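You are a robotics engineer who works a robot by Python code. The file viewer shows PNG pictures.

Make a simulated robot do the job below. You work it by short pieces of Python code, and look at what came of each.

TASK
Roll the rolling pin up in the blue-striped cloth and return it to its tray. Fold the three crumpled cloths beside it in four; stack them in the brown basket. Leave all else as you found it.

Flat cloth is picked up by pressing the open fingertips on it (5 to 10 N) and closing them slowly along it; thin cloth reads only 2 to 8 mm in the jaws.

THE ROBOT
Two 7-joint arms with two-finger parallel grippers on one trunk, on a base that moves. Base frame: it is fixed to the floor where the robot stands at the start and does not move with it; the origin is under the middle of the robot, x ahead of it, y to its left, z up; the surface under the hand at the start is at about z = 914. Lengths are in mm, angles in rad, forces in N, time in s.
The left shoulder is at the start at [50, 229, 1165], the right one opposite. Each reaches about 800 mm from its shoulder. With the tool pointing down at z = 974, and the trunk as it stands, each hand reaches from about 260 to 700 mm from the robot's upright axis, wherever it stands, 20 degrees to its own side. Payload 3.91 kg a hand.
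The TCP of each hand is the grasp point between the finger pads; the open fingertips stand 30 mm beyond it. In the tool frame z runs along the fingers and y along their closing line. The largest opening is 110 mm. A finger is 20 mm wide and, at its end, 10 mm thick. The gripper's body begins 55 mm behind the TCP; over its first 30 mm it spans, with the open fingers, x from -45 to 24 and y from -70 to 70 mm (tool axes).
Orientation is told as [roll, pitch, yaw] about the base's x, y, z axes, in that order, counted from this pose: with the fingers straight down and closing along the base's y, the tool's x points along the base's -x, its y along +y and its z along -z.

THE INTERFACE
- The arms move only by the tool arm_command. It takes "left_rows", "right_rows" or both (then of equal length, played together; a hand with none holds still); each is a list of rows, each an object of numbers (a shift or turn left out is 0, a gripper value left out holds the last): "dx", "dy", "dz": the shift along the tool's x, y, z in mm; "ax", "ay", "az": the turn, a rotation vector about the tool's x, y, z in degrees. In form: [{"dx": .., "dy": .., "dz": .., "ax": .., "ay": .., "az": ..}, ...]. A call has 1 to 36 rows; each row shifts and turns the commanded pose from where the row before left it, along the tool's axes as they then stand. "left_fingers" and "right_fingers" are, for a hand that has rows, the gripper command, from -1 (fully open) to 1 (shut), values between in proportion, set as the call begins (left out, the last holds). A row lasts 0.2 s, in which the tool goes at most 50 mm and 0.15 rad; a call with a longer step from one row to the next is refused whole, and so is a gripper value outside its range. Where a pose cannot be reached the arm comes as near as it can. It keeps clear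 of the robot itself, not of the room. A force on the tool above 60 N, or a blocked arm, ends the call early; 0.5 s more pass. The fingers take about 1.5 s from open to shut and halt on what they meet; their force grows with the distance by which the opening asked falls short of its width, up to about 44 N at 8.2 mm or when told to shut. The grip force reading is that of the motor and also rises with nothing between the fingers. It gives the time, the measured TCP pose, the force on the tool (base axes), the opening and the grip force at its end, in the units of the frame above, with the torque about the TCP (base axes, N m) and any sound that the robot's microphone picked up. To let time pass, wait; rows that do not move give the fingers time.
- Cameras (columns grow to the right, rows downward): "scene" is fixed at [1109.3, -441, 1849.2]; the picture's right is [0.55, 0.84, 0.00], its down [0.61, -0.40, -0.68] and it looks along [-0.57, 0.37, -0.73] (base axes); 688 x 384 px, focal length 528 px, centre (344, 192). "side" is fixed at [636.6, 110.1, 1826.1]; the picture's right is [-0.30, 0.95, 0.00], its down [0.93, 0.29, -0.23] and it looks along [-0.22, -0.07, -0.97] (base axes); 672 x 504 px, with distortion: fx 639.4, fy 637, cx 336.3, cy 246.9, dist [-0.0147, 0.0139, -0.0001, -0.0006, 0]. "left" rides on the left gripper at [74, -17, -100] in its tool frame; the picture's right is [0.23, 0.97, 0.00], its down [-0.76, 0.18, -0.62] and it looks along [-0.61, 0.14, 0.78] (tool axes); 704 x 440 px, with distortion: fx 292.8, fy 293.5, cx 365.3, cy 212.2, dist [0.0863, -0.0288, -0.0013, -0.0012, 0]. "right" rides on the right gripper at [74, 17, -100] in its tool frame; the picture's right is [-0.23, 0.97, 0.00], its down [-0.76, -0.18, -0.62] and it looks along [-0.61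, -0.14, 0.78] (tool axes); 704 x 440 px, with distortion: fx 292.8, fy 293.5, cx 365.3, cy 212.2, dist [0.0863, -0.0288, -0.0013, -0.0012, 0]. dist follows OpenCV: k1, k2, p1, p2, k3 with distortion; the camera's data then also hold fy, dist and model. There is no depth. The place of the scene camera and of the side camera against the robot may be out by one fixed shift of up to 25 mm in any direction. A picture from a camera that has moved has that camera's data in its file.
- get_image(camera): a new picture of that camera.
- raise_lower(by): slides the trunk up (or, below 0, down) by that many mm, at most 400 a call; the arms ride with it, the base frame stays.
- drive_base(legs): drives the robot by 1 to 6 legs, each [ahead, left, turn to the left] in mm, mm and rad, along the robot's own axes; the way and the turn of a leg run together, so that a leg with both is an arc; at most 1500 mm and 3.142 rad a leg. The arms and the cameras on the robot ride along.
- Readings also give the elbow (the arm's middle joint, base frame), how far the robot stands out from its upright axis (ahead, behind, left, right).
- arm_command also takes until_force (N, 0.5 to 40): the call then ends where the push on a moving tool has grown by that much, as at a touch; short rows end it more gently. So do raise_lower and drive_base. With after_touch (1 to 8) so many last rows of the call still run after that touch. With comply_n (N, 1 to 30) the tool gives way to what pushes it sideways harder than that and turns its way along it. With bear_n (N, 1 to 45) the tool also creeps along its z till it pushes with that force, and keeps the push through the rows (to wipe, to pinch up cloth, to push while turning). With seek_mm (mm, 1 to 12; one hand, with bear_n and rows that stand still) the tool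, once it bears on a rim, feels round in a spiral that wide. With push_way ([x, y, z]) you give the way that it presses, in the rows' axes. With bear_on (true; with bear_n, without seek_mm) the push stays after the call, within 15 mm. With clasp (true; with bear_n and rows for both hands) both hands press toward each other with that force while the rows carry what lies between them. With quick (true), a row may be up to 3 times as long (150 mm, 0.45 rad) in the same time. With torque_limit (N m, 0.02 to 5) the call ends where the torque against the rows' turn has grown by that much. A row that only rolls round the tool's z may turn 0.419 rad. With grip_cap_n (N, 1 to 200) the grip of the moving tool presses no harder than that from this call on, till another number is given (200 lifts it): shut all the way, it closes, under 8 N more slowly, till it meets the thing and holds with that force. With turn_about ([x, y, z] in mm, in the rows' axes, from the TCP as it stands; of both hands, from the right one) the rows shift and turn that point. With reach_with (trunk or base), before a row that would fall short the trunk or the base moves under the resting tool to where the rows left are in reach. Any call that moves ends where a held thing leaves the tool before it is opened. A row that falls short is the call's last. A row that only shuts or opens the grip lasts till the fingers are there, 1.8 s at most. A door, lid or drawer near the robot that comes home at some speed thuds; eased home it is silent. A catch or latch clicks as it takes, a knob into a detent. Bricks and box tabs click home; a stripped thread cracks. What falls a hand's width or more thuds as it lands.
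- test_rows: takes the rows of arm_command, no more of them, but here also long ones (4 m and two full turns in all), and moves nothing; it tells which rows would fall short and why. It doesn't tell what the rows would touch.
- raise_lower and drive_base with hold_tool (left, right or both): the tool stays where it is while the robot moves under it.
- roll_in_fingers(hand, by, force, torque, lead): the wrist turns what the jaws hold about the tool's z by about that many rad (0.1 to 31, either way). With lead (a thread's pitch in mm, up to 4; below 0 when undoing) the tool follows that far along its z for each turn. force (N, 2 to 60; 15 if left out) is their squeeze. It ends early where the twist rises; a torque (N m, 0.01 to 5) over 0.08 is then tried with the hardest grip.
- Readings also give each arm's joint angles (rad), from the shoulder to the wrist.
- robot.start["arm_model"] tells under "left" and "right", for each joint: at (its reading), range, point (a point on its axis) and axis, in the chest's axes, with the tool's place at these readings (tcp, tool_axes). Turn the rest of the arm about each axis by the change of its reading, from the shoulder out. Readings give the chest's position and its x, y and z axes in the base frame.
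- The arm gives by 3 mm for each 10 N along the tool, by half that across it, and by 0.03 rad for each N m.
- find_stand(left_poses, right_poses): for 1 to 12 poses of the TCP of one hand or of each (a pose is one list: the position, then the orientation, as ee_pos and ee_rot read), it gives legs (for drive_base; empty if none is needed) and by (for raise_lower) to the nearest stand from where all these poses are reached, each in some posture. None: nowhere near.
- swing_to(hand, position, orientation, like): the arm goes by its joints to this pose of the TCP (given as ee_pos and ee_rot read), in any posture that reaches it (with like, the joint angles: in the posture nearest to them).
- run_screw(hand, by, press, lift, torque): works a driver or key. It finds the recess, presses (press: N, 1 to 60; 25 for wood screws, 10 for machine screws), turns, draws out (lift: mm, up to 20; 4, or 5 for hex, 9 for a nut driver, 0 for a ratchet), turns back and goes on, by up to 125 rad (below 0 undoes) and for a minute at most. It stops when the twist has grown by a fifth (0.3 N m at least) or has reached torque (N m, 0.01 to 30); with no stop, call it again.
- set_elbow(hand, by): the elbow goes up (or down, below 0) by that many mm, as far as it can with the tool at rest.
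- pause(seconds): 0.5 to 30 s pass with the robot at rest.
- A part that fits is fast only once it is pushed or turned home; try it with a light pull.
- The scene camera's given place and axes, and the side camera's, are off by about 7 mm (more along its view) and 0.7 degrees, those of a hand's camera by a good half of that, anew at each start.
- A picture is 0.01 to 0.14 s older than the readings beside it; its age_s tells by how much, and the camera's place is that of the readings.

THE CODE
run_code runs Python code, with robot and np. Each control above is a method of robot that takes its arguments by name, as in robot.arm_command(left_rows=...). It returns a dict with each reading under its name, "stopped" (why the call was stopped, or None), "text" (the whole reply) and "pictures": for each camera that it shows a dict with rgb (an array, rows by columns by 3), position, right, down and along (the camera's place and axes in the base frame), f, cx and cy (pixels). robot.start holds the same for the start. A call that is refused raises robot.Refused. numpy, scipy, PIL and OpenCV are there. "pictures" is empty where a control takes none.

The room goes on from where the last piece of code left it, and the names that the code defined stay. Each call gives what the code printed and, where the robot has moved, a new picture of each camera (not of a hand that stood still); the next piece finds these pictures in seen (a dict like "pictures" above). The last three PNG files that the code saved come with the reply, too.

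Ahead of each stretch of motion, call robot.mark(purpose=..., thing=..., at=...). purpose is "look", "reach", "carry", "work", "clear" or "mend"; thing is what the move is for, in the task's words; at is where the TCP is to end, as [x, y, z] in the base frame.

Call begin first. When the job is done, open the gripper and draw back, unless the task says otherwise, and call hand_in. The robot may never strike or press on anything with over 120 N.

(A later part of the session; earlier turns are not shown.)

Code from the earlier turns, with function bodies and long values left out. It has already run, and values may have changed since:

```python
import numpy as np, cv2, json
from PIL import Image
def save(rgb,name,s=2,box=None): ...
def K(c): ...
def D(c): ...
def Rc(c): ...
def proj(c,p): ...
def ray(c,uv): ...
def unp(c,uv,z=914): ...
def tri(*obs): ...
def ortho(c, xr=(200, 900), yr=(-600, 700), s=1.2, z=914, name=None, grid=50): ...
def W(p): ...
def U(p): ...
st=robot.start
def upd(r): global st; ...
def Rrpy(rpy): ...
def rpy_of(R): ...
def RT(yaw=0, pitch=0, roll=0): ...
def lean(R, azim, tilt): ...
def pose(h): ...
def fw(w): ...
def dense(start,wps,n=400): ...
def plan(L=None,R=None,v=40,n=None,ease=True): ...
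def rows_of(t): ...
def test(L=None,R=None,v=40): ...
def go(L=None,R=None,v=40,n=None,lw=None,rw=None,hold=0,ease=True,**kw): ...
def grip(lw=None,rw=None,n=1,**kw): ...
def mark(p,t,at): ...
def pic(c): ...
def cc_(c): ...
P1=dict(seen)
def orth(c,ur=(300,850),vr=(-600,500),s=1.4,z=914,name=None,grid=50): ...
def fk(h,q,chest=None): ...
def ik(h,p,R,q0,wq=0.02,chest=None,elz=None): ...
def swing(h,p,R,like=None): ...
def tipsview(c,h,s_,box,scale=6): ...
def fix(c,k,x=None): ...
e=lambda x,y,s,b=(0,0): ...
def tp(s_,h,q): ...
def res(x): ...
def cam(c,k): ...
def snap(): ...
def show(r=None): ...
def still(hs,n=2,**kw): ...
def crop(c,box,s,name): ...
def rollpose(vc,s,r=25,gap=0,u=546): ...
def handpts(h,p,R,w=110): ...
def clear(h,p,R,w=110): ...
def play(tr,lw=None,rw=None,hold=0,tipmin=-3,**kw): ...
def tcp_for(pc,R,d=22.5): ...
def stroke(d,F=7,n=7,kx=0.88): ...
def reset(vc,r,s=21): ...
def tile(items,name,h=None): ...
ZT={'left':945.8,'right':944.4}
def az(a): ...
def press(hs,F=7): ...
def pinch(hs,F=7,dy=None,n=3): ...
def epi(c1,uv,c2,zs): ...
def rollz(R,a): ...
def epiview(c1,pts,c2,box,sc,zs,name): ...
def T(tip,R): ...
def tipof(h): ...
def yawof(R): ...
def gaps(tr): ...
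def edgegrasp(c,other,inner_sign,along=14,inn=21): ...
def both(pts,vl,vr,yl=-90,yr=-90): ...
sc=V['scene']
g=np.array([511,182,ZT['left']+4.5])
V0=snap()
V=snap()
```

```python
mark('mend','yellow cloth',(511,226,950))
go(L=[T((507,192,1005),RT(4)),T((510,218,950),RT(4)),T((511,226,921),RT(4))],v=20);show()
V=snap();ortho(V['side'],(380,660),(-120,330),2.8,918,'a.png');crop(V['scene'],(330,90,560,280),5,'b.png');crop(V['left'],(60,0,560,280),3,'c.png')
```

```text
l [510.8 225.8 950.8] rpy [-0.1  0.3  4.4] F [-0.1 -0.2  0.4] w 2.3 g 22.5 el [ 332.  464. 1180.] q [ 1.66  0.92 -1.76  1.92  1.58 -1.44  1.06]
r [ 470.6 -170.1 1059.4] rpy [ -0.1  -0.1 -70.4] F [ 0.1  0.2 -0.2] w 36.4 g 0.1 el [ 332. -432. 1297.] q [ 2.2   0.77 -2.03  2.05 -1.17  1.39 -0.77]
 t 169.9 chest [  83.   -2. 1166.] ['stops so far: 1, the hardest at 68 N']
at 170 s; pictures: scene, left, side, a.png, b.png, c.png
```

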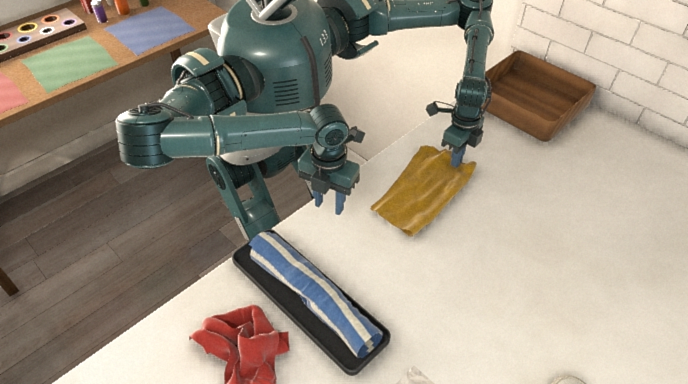

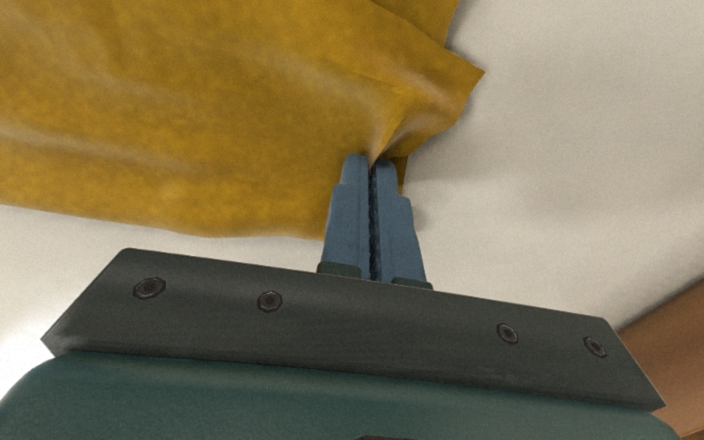

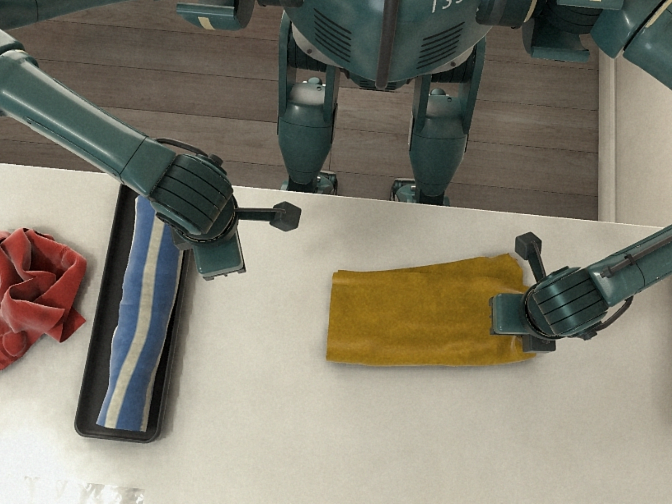

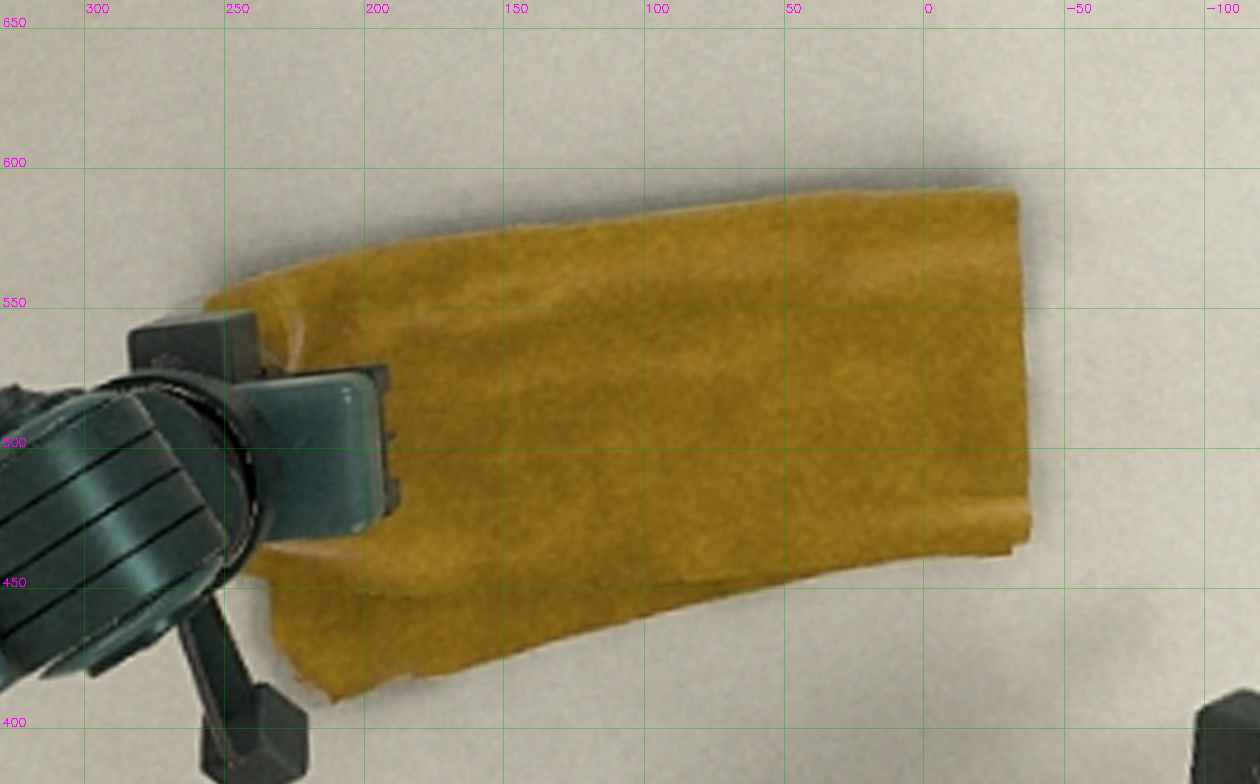

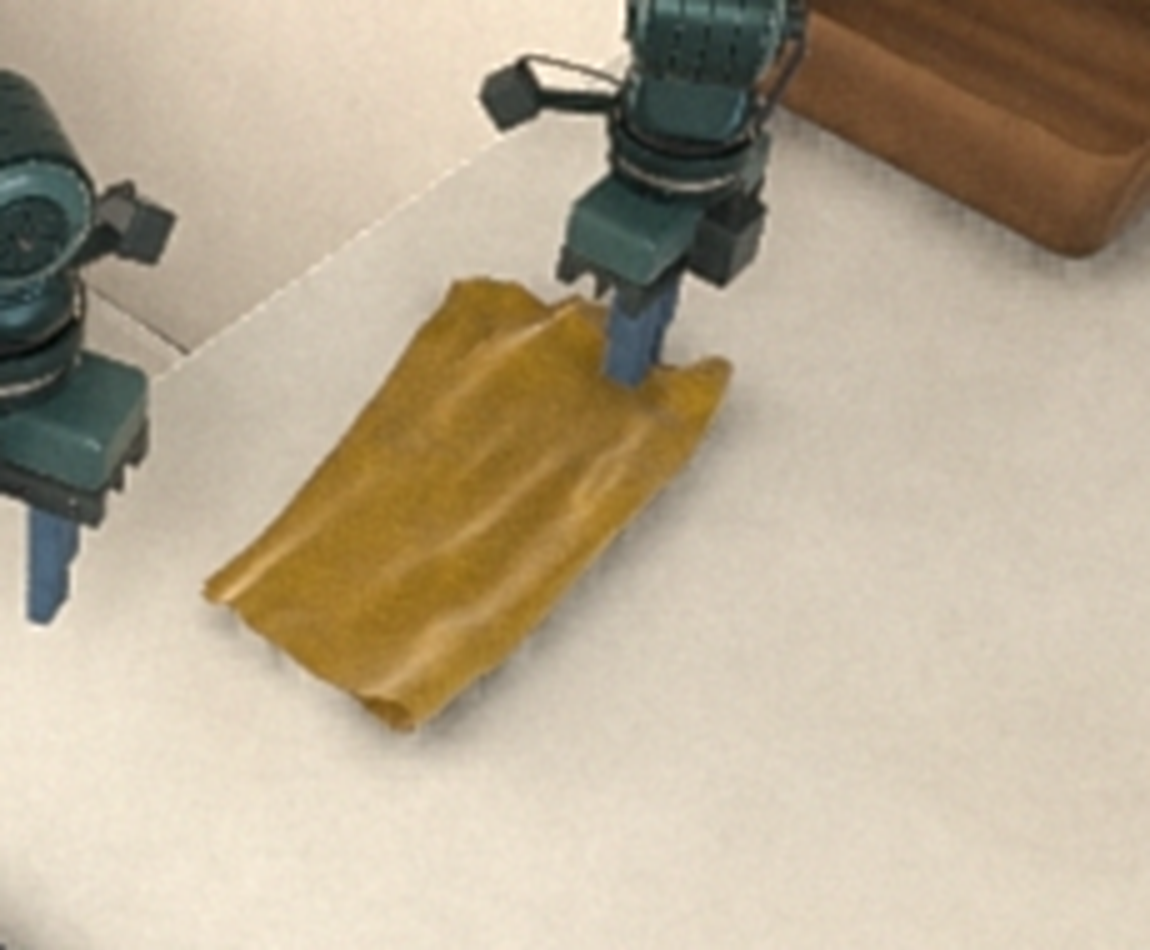

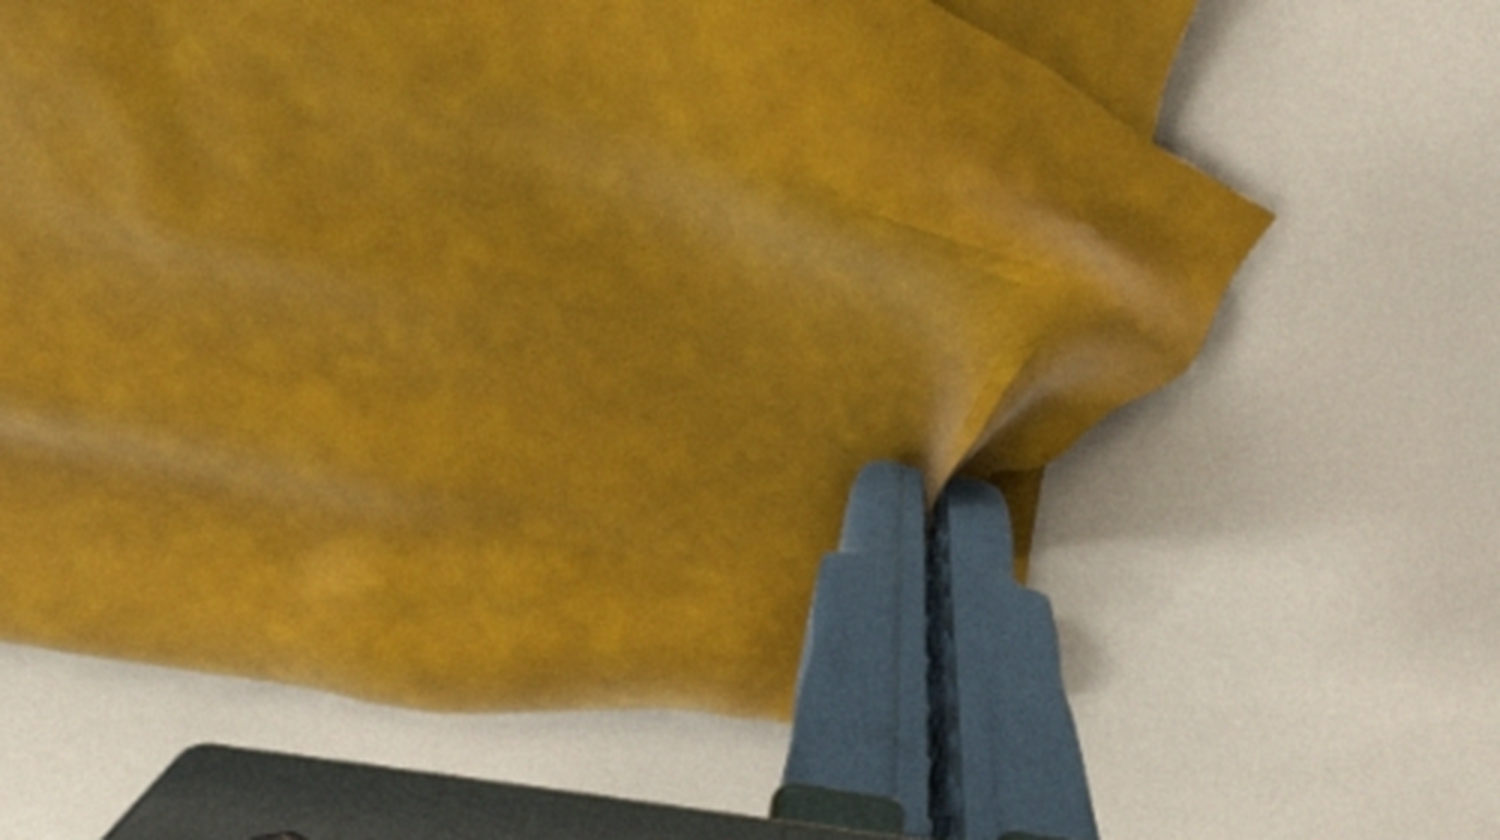

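```python
V=snap();show(upd(robot.get_image(camera='left')))
print('top corner',unp(V['left'],[(484,72)],924).round(1),unp(V['left'],[(484,72)],919).round(1))
print('top edge',unp(V['left'],[(372,0),(410,22),(446,48)],919).round(1))
print('lower end edge',unp(V['left'],[(459,0),(446,45),(408,157),(402,195)],916).round(1))
ortho(V['left'],(400,620),(120,320),5,918,'a.png');
```

```text
Traceback (most recent call last):
  File "code59", line 2, in <module>
    V=snap();show(upd(robot.get_image(camera='left')))
             ~~~~^^^^^^^^^^^^^^^^^^^^^^^^^^^^^^^^^^^^^
  File "code16", line 5, in show
    p=U(r[h+'_ee_pos']);R=RA.T@Rrpy(r[h+'_ee_rot'])
        ~^^^^^^^^^^^^^
KeyError: 'left_ee_pos'
at 170 s; pictures: none, as the robot has not moved
```

```python
V=snap();show()
print('top corner',unp(V['left'],[(484,72)],924).round(1),unp(V['left'],[(484,72)],919).round(1))
print('top edge',unp(V['left'],[(372,0),(410,22),(446,48)],919).round(1))
print('lower end edge',unp(V['left'],[(459,0),(446,45),(408,157),(402,195)],916).round(1))
ortho(V['left'],(400,620),(120,320),5,918,'a.png');
```

```text
l [510.8 225.8 950.8] rpy [-0.1  0.3  4.4] F [-0.1 -0.2  0.4] w 2.3 g 22.5 el [ 332.  464. 1180.] q [ 1.66  0.92 -1.76  1.92  1.58 -1.44  1.06]
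r [ 470.6 -170.1 1059.4] rpy [ -0.1  -0.1 -70.4] F [ 0.1  0.2 -0.2] w 36.4 g 0.1 el [ 332. -432. 1297.] q [ 2.2   0.77 -2.03  2.05 -1.17  1.39 -0.77]
 t 169.9 chest [  83.   -2. 1166.] ['stops so far: 1, the hardest at 68 N']
top corner [[452.6 254.7 924. ]] [[453.2 256.8 919. ]]
top edge [[444.7 207.  919. ]
 [446.5 222.1 919. ]
 [450.  238.4 919. ]]
lower end edge [[435.9 236.7 916. ]
 [449.4 238.8 916. ]
 [497.8 243.4 916. ]
 [520.1 249.2 916. ]]
at 170 s; pictures: a.png
```

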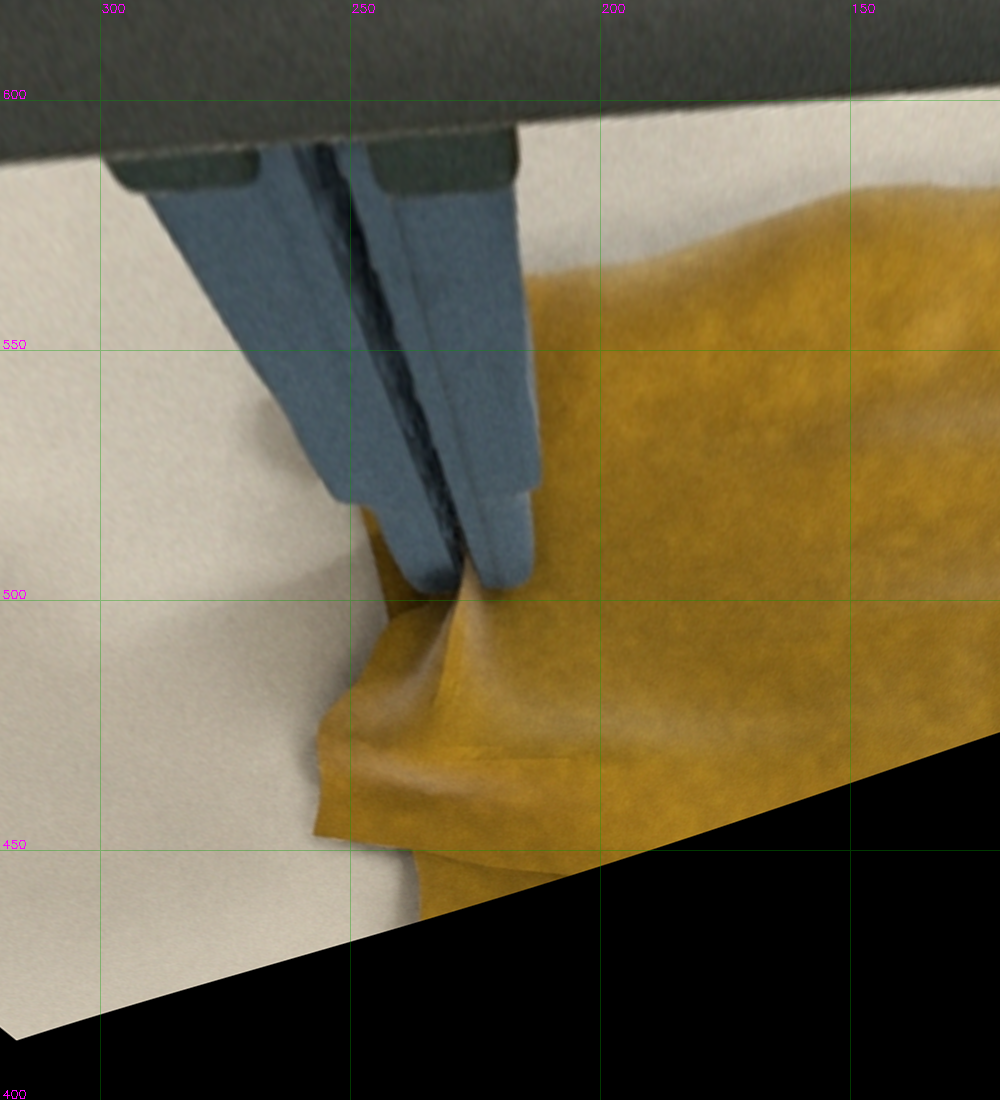

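```python
V=snap()
print(pose('left'),pose('right'))
ortho(V['side'],(360,680),(-100,340),2.2,918,'a.png')
ortho(V['scene'],(360,680),(-100,340),2.2,918,'b.png')
crop(V['left'],(0,0,704,440),1.4,'c.png')
```

```text
(array([510.77364517, 225.79444946, 950.8       ]), array([[-0.99710093, -0.07593668, -0.00483368],
       [-0.07592591,  0.99711064, -0.00237386],
       [ 0.00499998, -0.00199997, -0.9999855 ]])) (array([ 470.60876518, -170.10149952, 1059.4       ]), array([[-0.33517938,  0.94215355, -0.00121395],
       [ 0.94215221,  0.33517561, -0.00255466],
       [-0.002     , -0.00199999, -0.999996  ]]))
at 170 s; pictures: a.png, b.png, c.png
```

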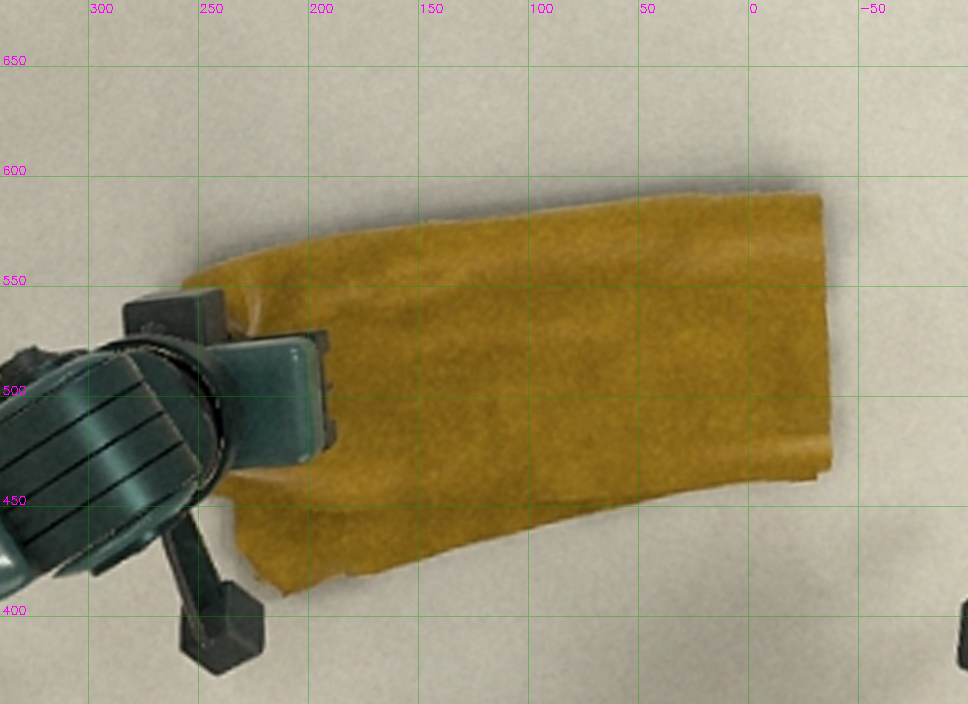

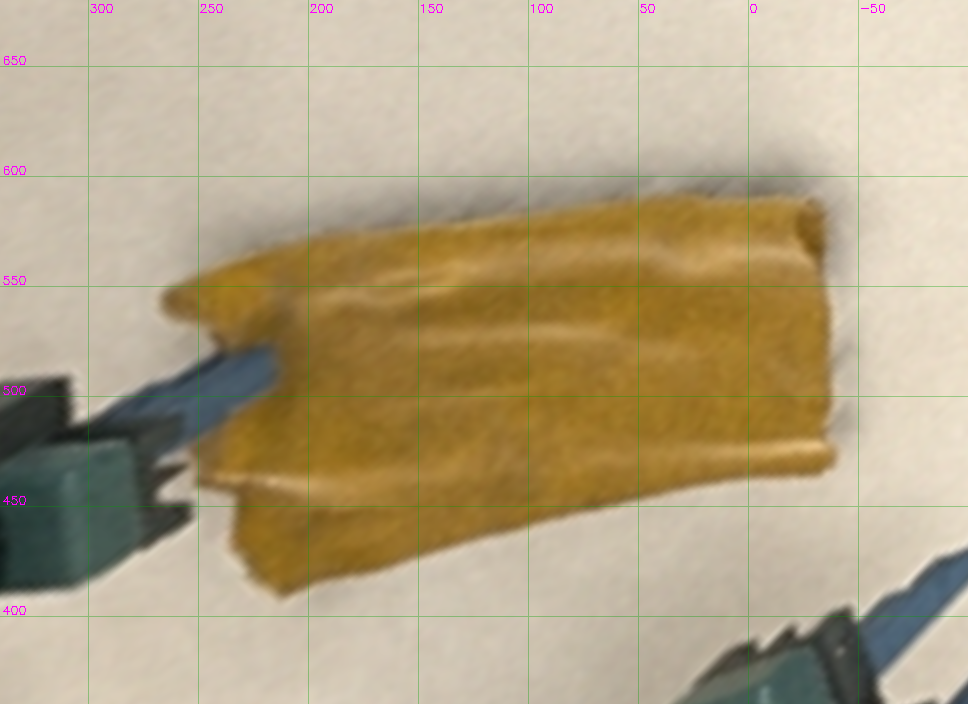

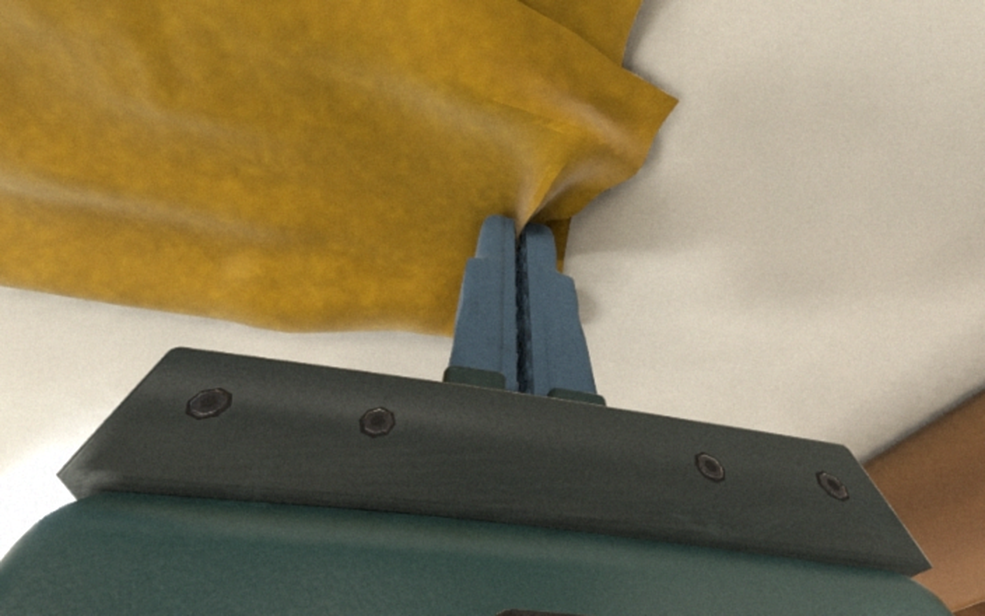

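```python
p,R=pose('left')
tgt=p+np.array([-38,-17,1])
mark('work','yellow cloth',tgt)
go(L=[(p+np.array([-10,-4,7]),R),(p+np.array([-28,-12,7]),RT(8)),(tgt,RT(10))],v=12)
show()
V=snap()
ortho(V['side'],(360,680),(-100,340),2.2,918,'a.png')
ortho(V['scene'],(360,680),(-100,340),2.2,918,'b.png')
crop(V['left'],(0,0,704,440),1.4,'c.png')
```

```text
l [472.7 209.4 952.2] rpy [0.2 0.1 9.6] F [ 0.1 -0.1  0.2] w 2.3 g 22.8 el [ 326.  468. 1179.] q [ 1.66  0.94 -1.75  2.08  1.56 -1.45  1.29]
r [ 470.6 -170.  1059.4] rpy [ -0.1  -0.1 -70.4] F [ 0.   0.1 -0.3] w 36.4 g 0.1 el [ 332. -432. 1297.] q [ 2.2   0.77 -2.03  2.05 -1.17  1.39 -0.77]
 t 171.4 chest [  83.   -2. 1166.] ['stops so far: 1, the hardest at 68 N']
at 171 s; pictures: scene, left, side, a.png, b.png, c.png
```

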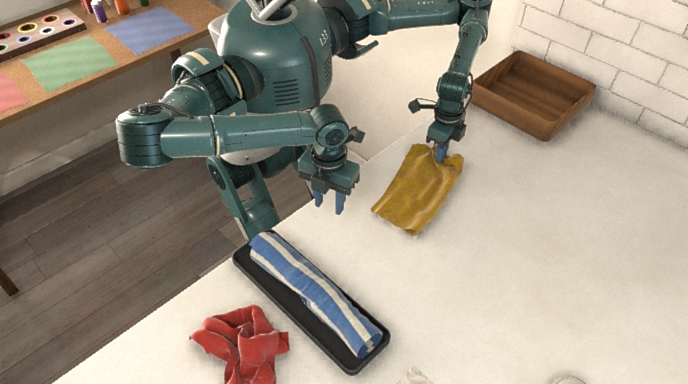

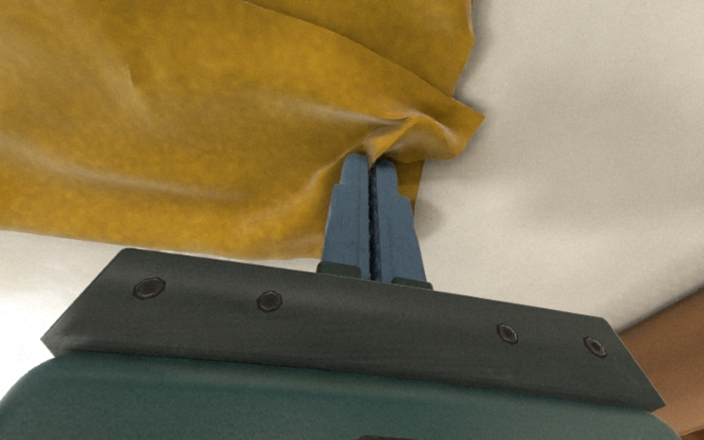

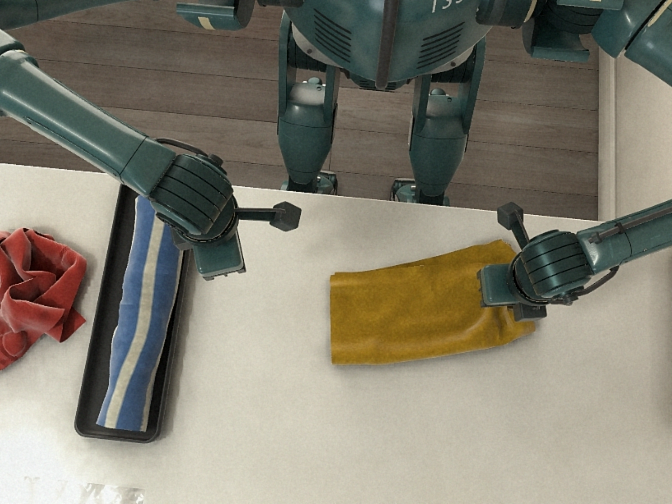

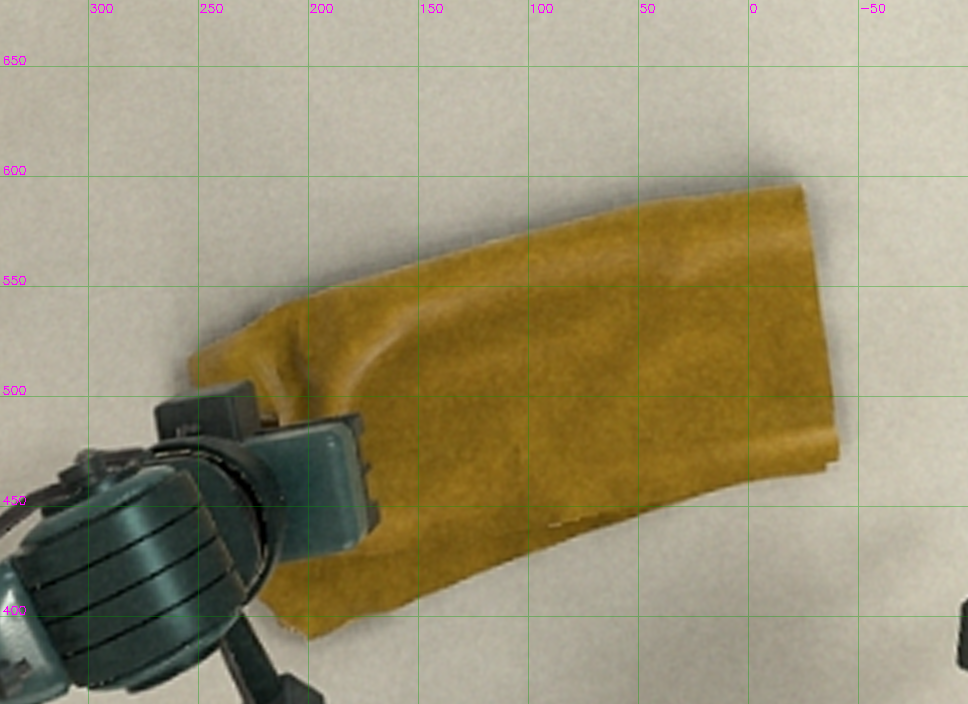

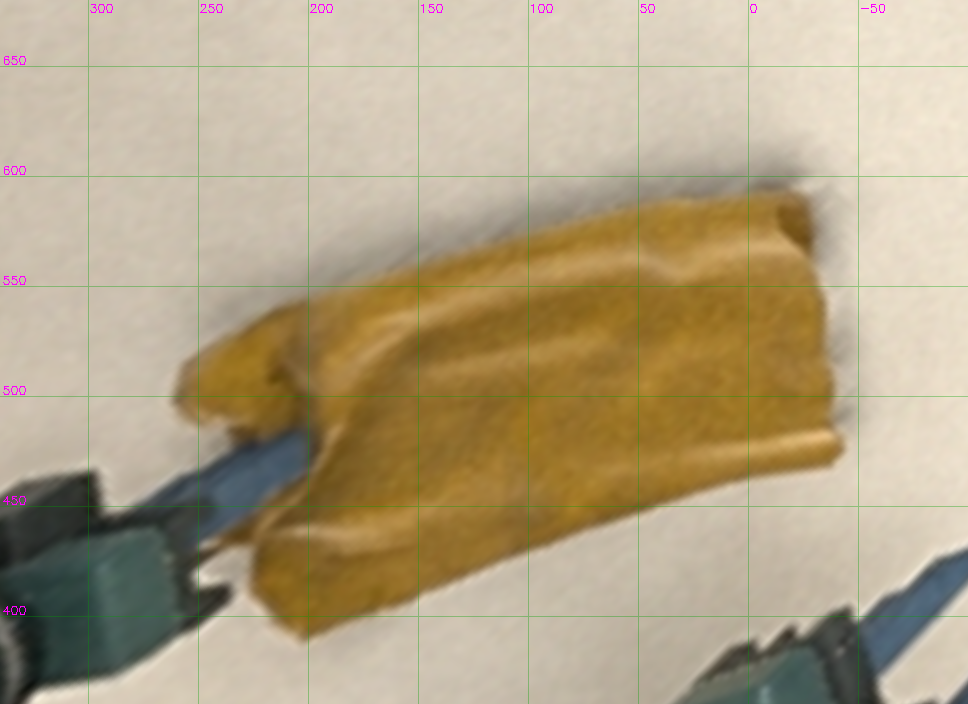

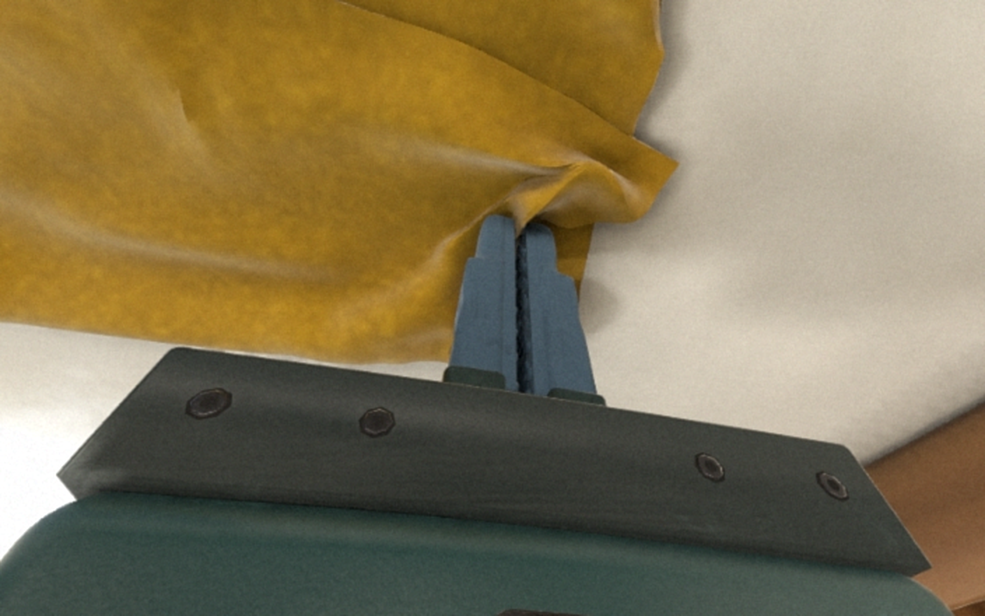

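```python
p,R=pose('left')
tgt=np.array([462,222,985.])
mark('mend','yellow cloth',tgt)
grip(lw=26)
go(L=[(p+np.array([0,0,16]),R),(tgt,RT(18))],v=18)
show()
V=snap()
ortho(V['left'],(360,580),(120,320),4,919,'a.png',grid=20)
ortho(V['scene'],(360,580),(120,320),4,919,'b.png',grid=20)
crop(V['left'],(200,0,560,260),2.6,'c.png')
```

```text
l [461.7 222.2 985. ] rpy [-0.4 -0.4 18.1] F [ 0.2 -0.2  0.1] w 26.3 g 0.0 el [ 308.  481. 1193.] q [ 1.75  1.01 -1.74  2.13  1.64 -1.5   1.42]
r [ 470.6 -170.  1059.5] rpy [ -0.1  -0.1 -70.4] F [0.  0.2 0. ] w 36.4 g 0.0 el [ 331. -432. 1296.] q [ 2.2   0.77 -2.02  2.05 -1.17  1.39 -0.77]
 t 178.2 chest [  83.   -2. 1164.] ['stops so far: 1, the hardest at 68 N']
at 178 s; pictures: scene, left, side, a.png, b.png, c.png
```

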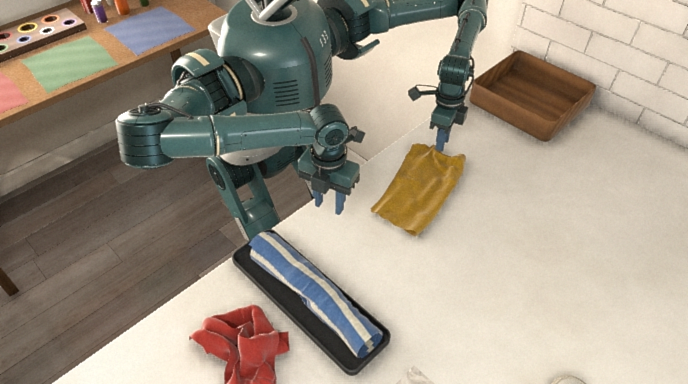

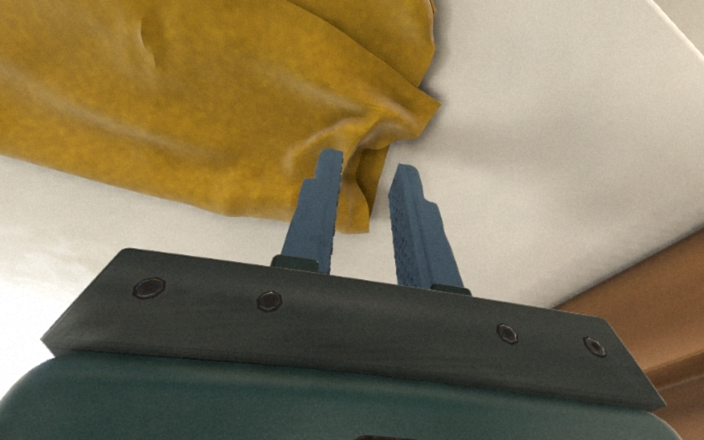

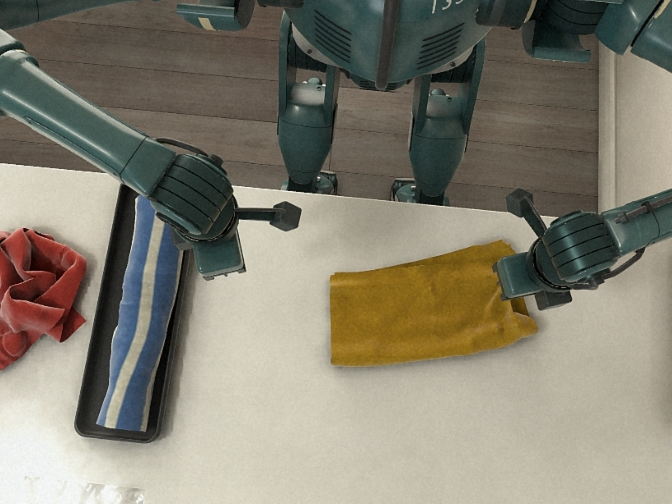

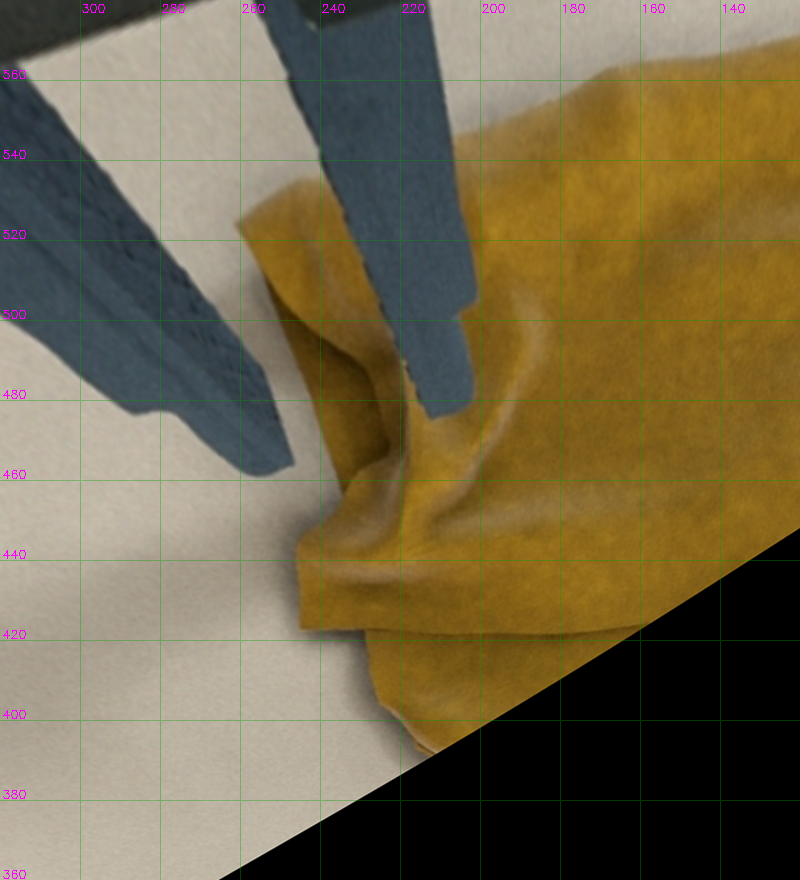

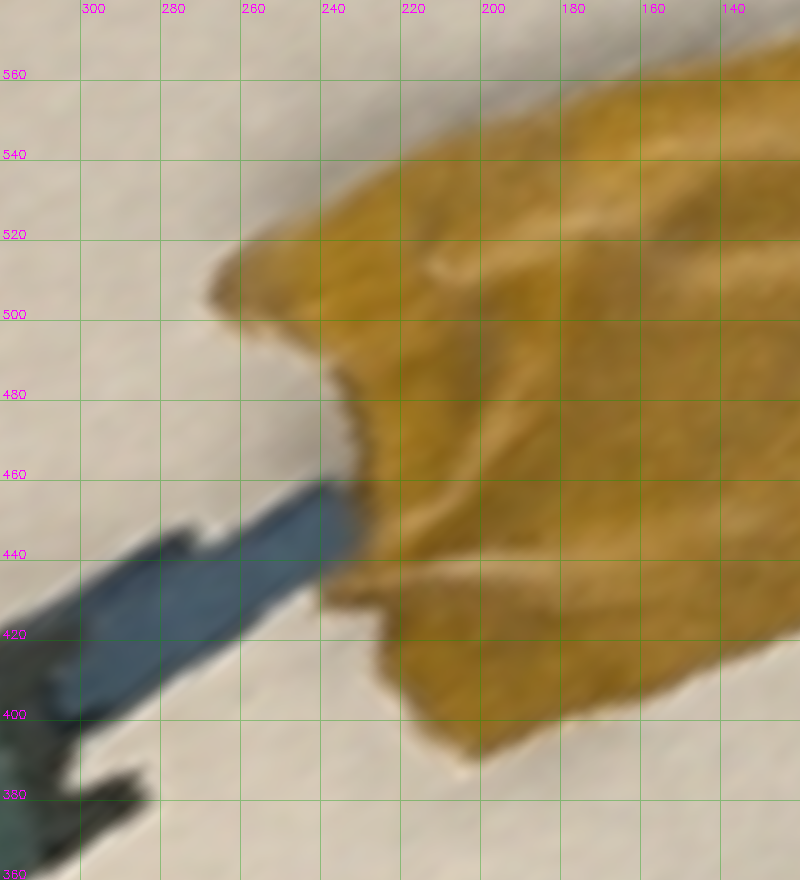

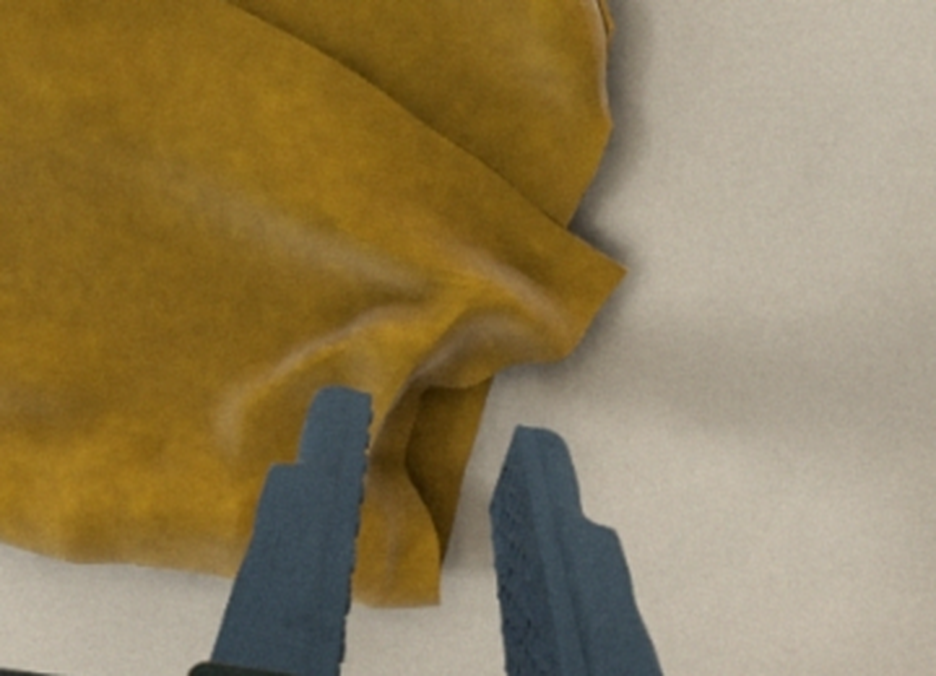

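```python
P0=robot.start['pictures']
print(P0.keys())
Image.fromarray(P0['scene']['rgb']).resize((1376,768),Image.LANCZOS).save('a.png')
Image.fromarray(P0['side']['rgb']).resize((1344,1008),Image.LANCZOS).save('b.png')
Image.fromarray(np.vstack([P0['left']['rgb'],P0['right']['rgb']])).resize((1056,1320),Image.LANCZOS).save('c.png')
print(st['text'])
```

```text
dict_keys(['scene', 'right', 'left', 'side'])
time_s: 178.2
left_ee_pos: [409.3, 308.3, 985.0]
left_ee_rot: [-0.007, -0.007, 0.513]
left_force: [0.2, -0.2, 0.1]
left_ft_torque: [0.01, 0.03, 0.01]
left_width: 26.3
left_finger_force: 0.0
left_joint angles: [1.752, 1.011, -1.742, 2.135, 1.637, -1.497, 1.421]
left_elbow: [208.1, 532.0, 1192.9]
right_ee_pos: [494.8, -74.6, 1059.5]
right_ee_rot: [-0.002, -0.002, -1.032]
right_force: [0.0, 0.2, 0.0]
right_ft_torque: [-0.03, 0.0, 0.01]
right_width: 36.4
right_finger_force: 0.0
right_joint angles: [2.204, 0.77, -2.025, 2.046, -1.169, 1.393, -0.77]
right_elbow: [409.1, -359.0, 1295.9]
left joints allow a turn about the tool's z of: [4.363, -1.571]
trunk travel left (down, up): [-387.0, 116.0]
robot x, y, heading: [83.4, 15.0, 0.207]
stands out: [440.0, 300.0, 540.0, 500.0]
chest position: [81.6, 14.4, 1164.0]
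chest axes: [[0.979, 0.2037, 0.0], [-0.2037, 0.979, 0.0], [0.0, 0.0, 1.0]]
stops so far: 1, the hardest at 68 N
at 178 s; pictures: a.png, b.png, c.png
```

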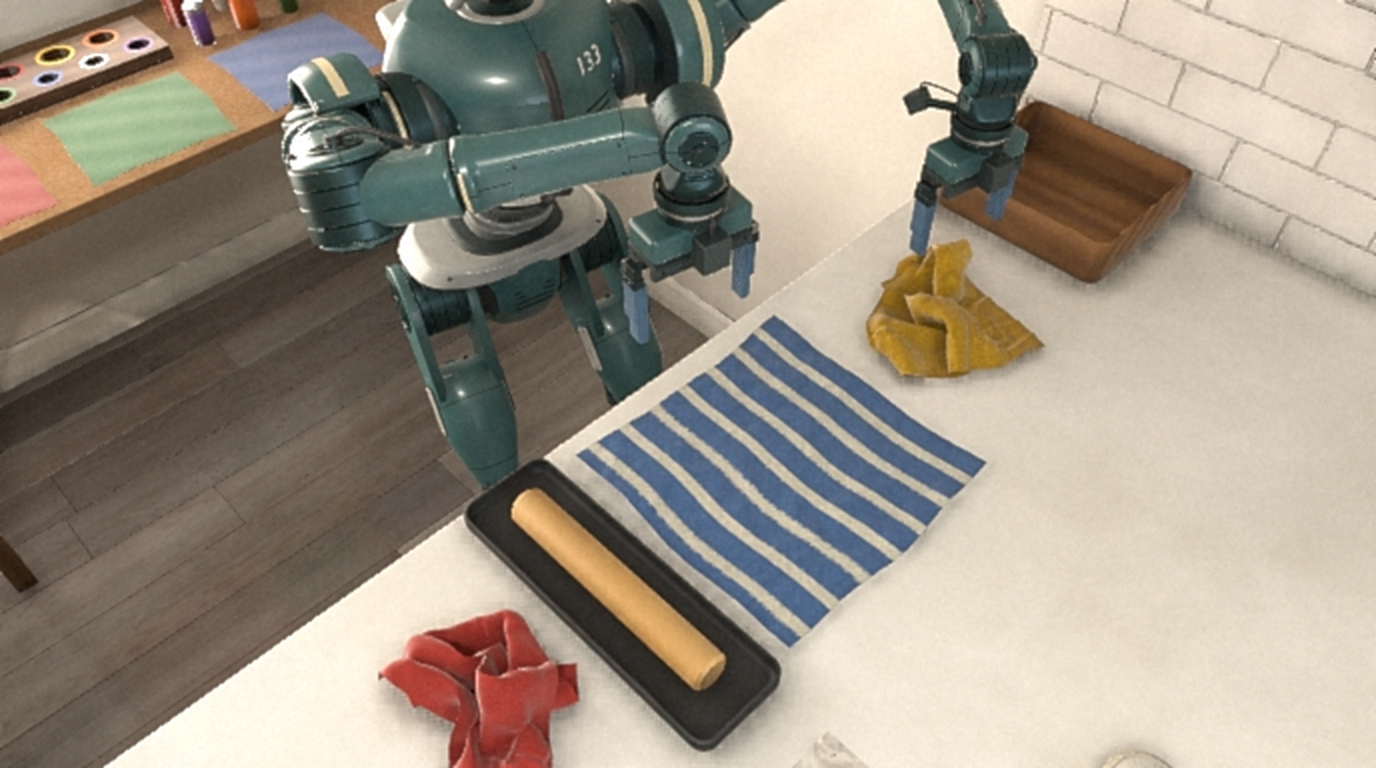

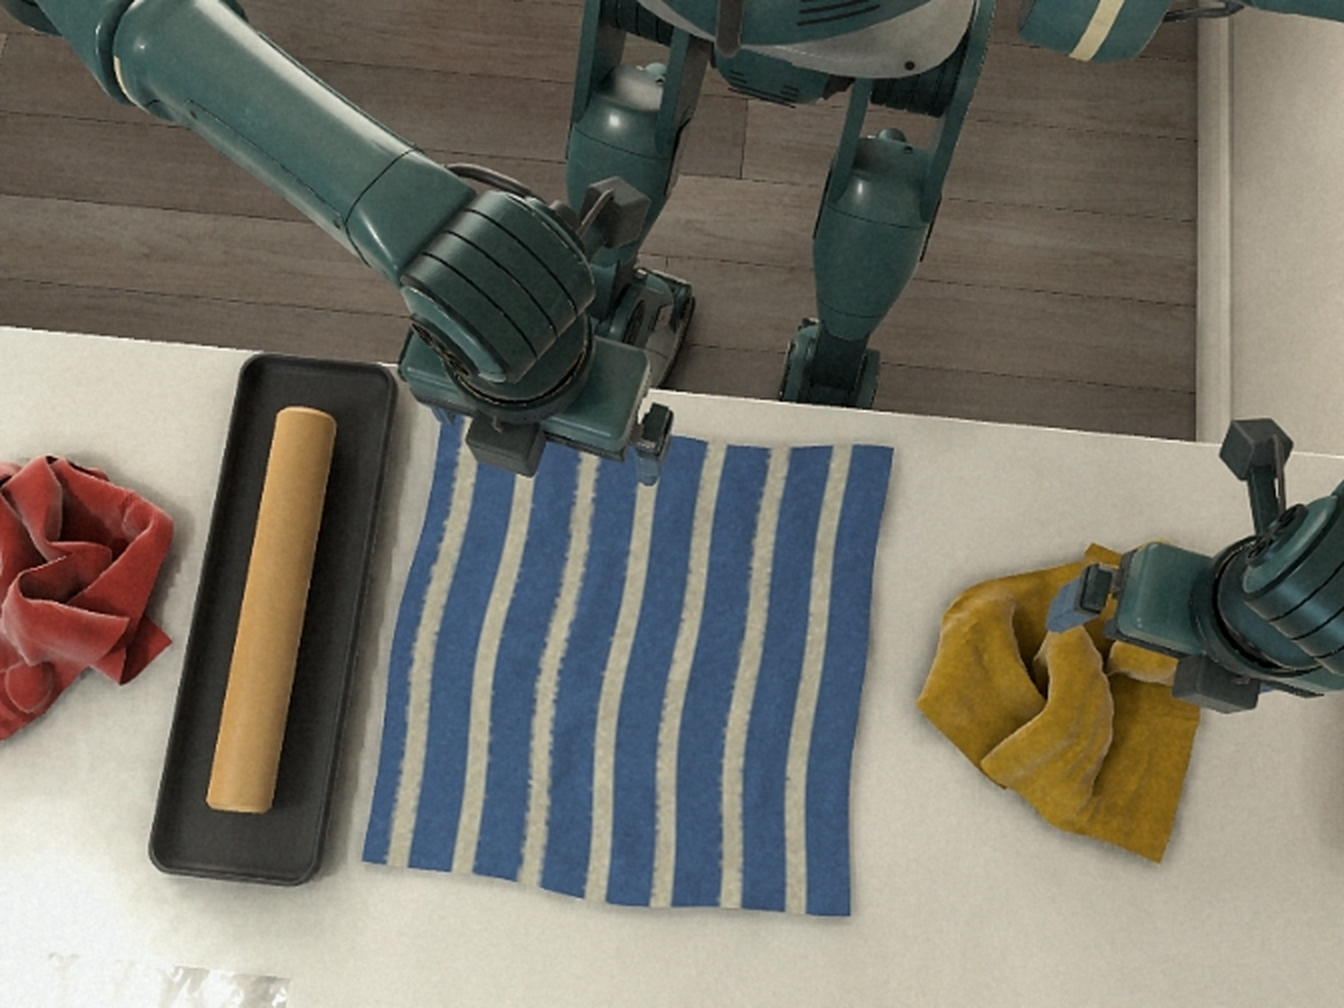

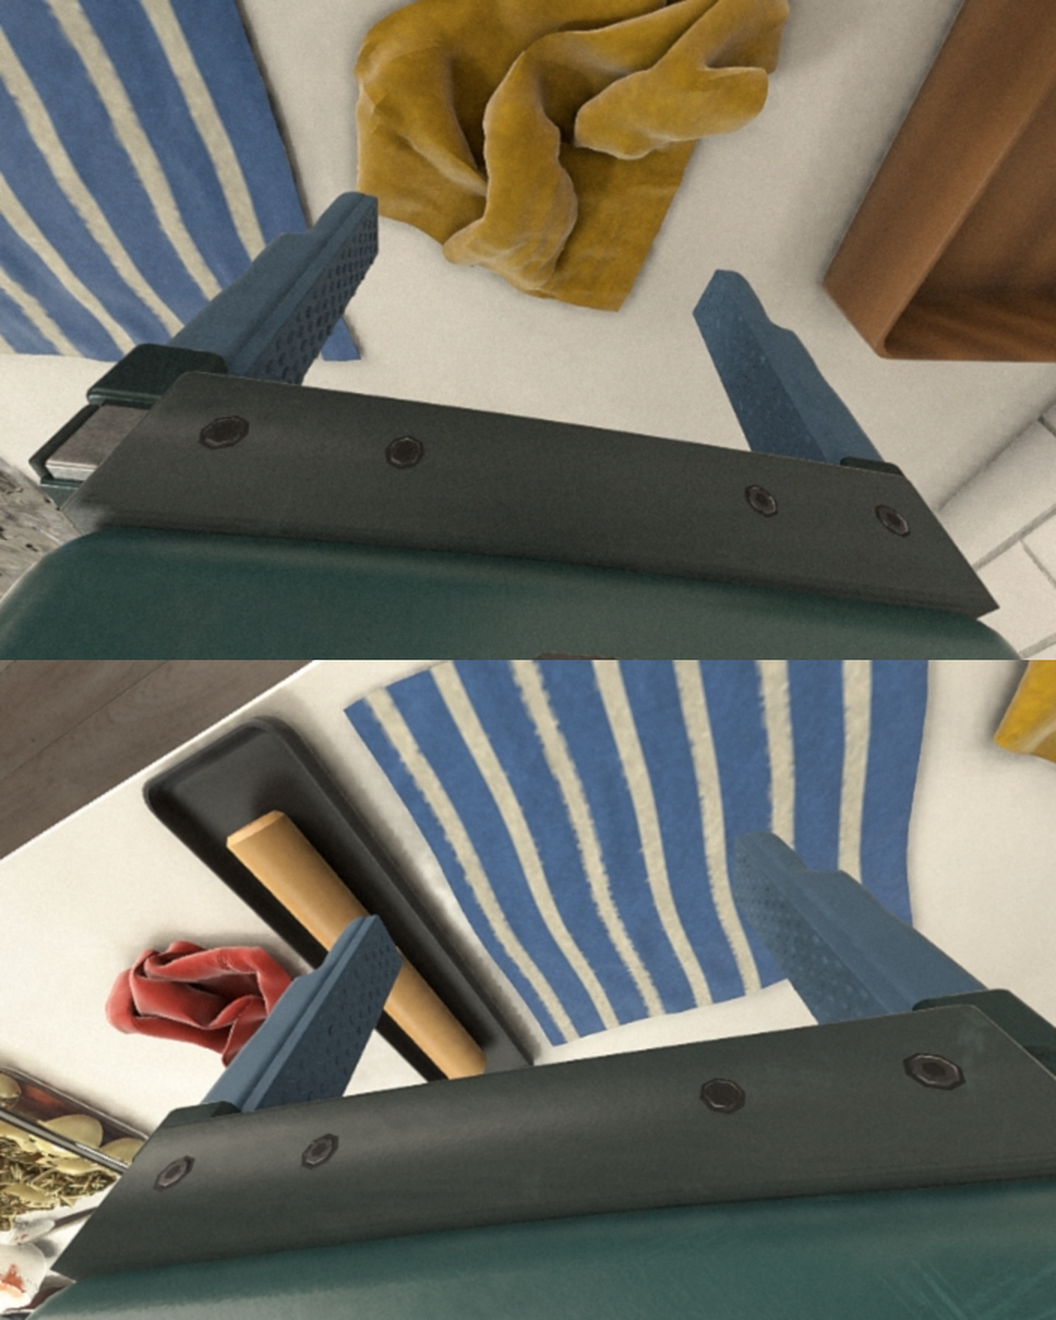

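```python
V=snap()
ortho(V['side'],(440,620),(-80,60),5,918,'a.png',grid=20)
ortho(V['scene'],(440,620),(-80,60),5,918,'b.png',grid=20)
crop(V['right'],(0,0,704,440),1.4,'c.png')
for zz in (720,760,900):
    print(zz,unp(V['scene'],[(0,120),(140,60),(190,35)],zz).round())
print('floor',unp(V['scene'],[(12,292),(0,196),(110,140)],0).round())
```

```text
720 [[-767. -517.  720.]
 [-766.   -3.  720.]
 [-788.  232.  720.]]
760 [[-705. -522.  760.]
 [-703.  -26.  760.]
 [-725.  201.  760.]]
900 [[-484. -538.  900.]
 [-483. -106.  900.]
 [-502.   91.  900.]]
floor [[ -753.  -807.     0.]
 [-1326.  -645.     0.]
 [-1336.   -81.     0.]]
at 178 s; pictures: a.png, b.png, c.png
```

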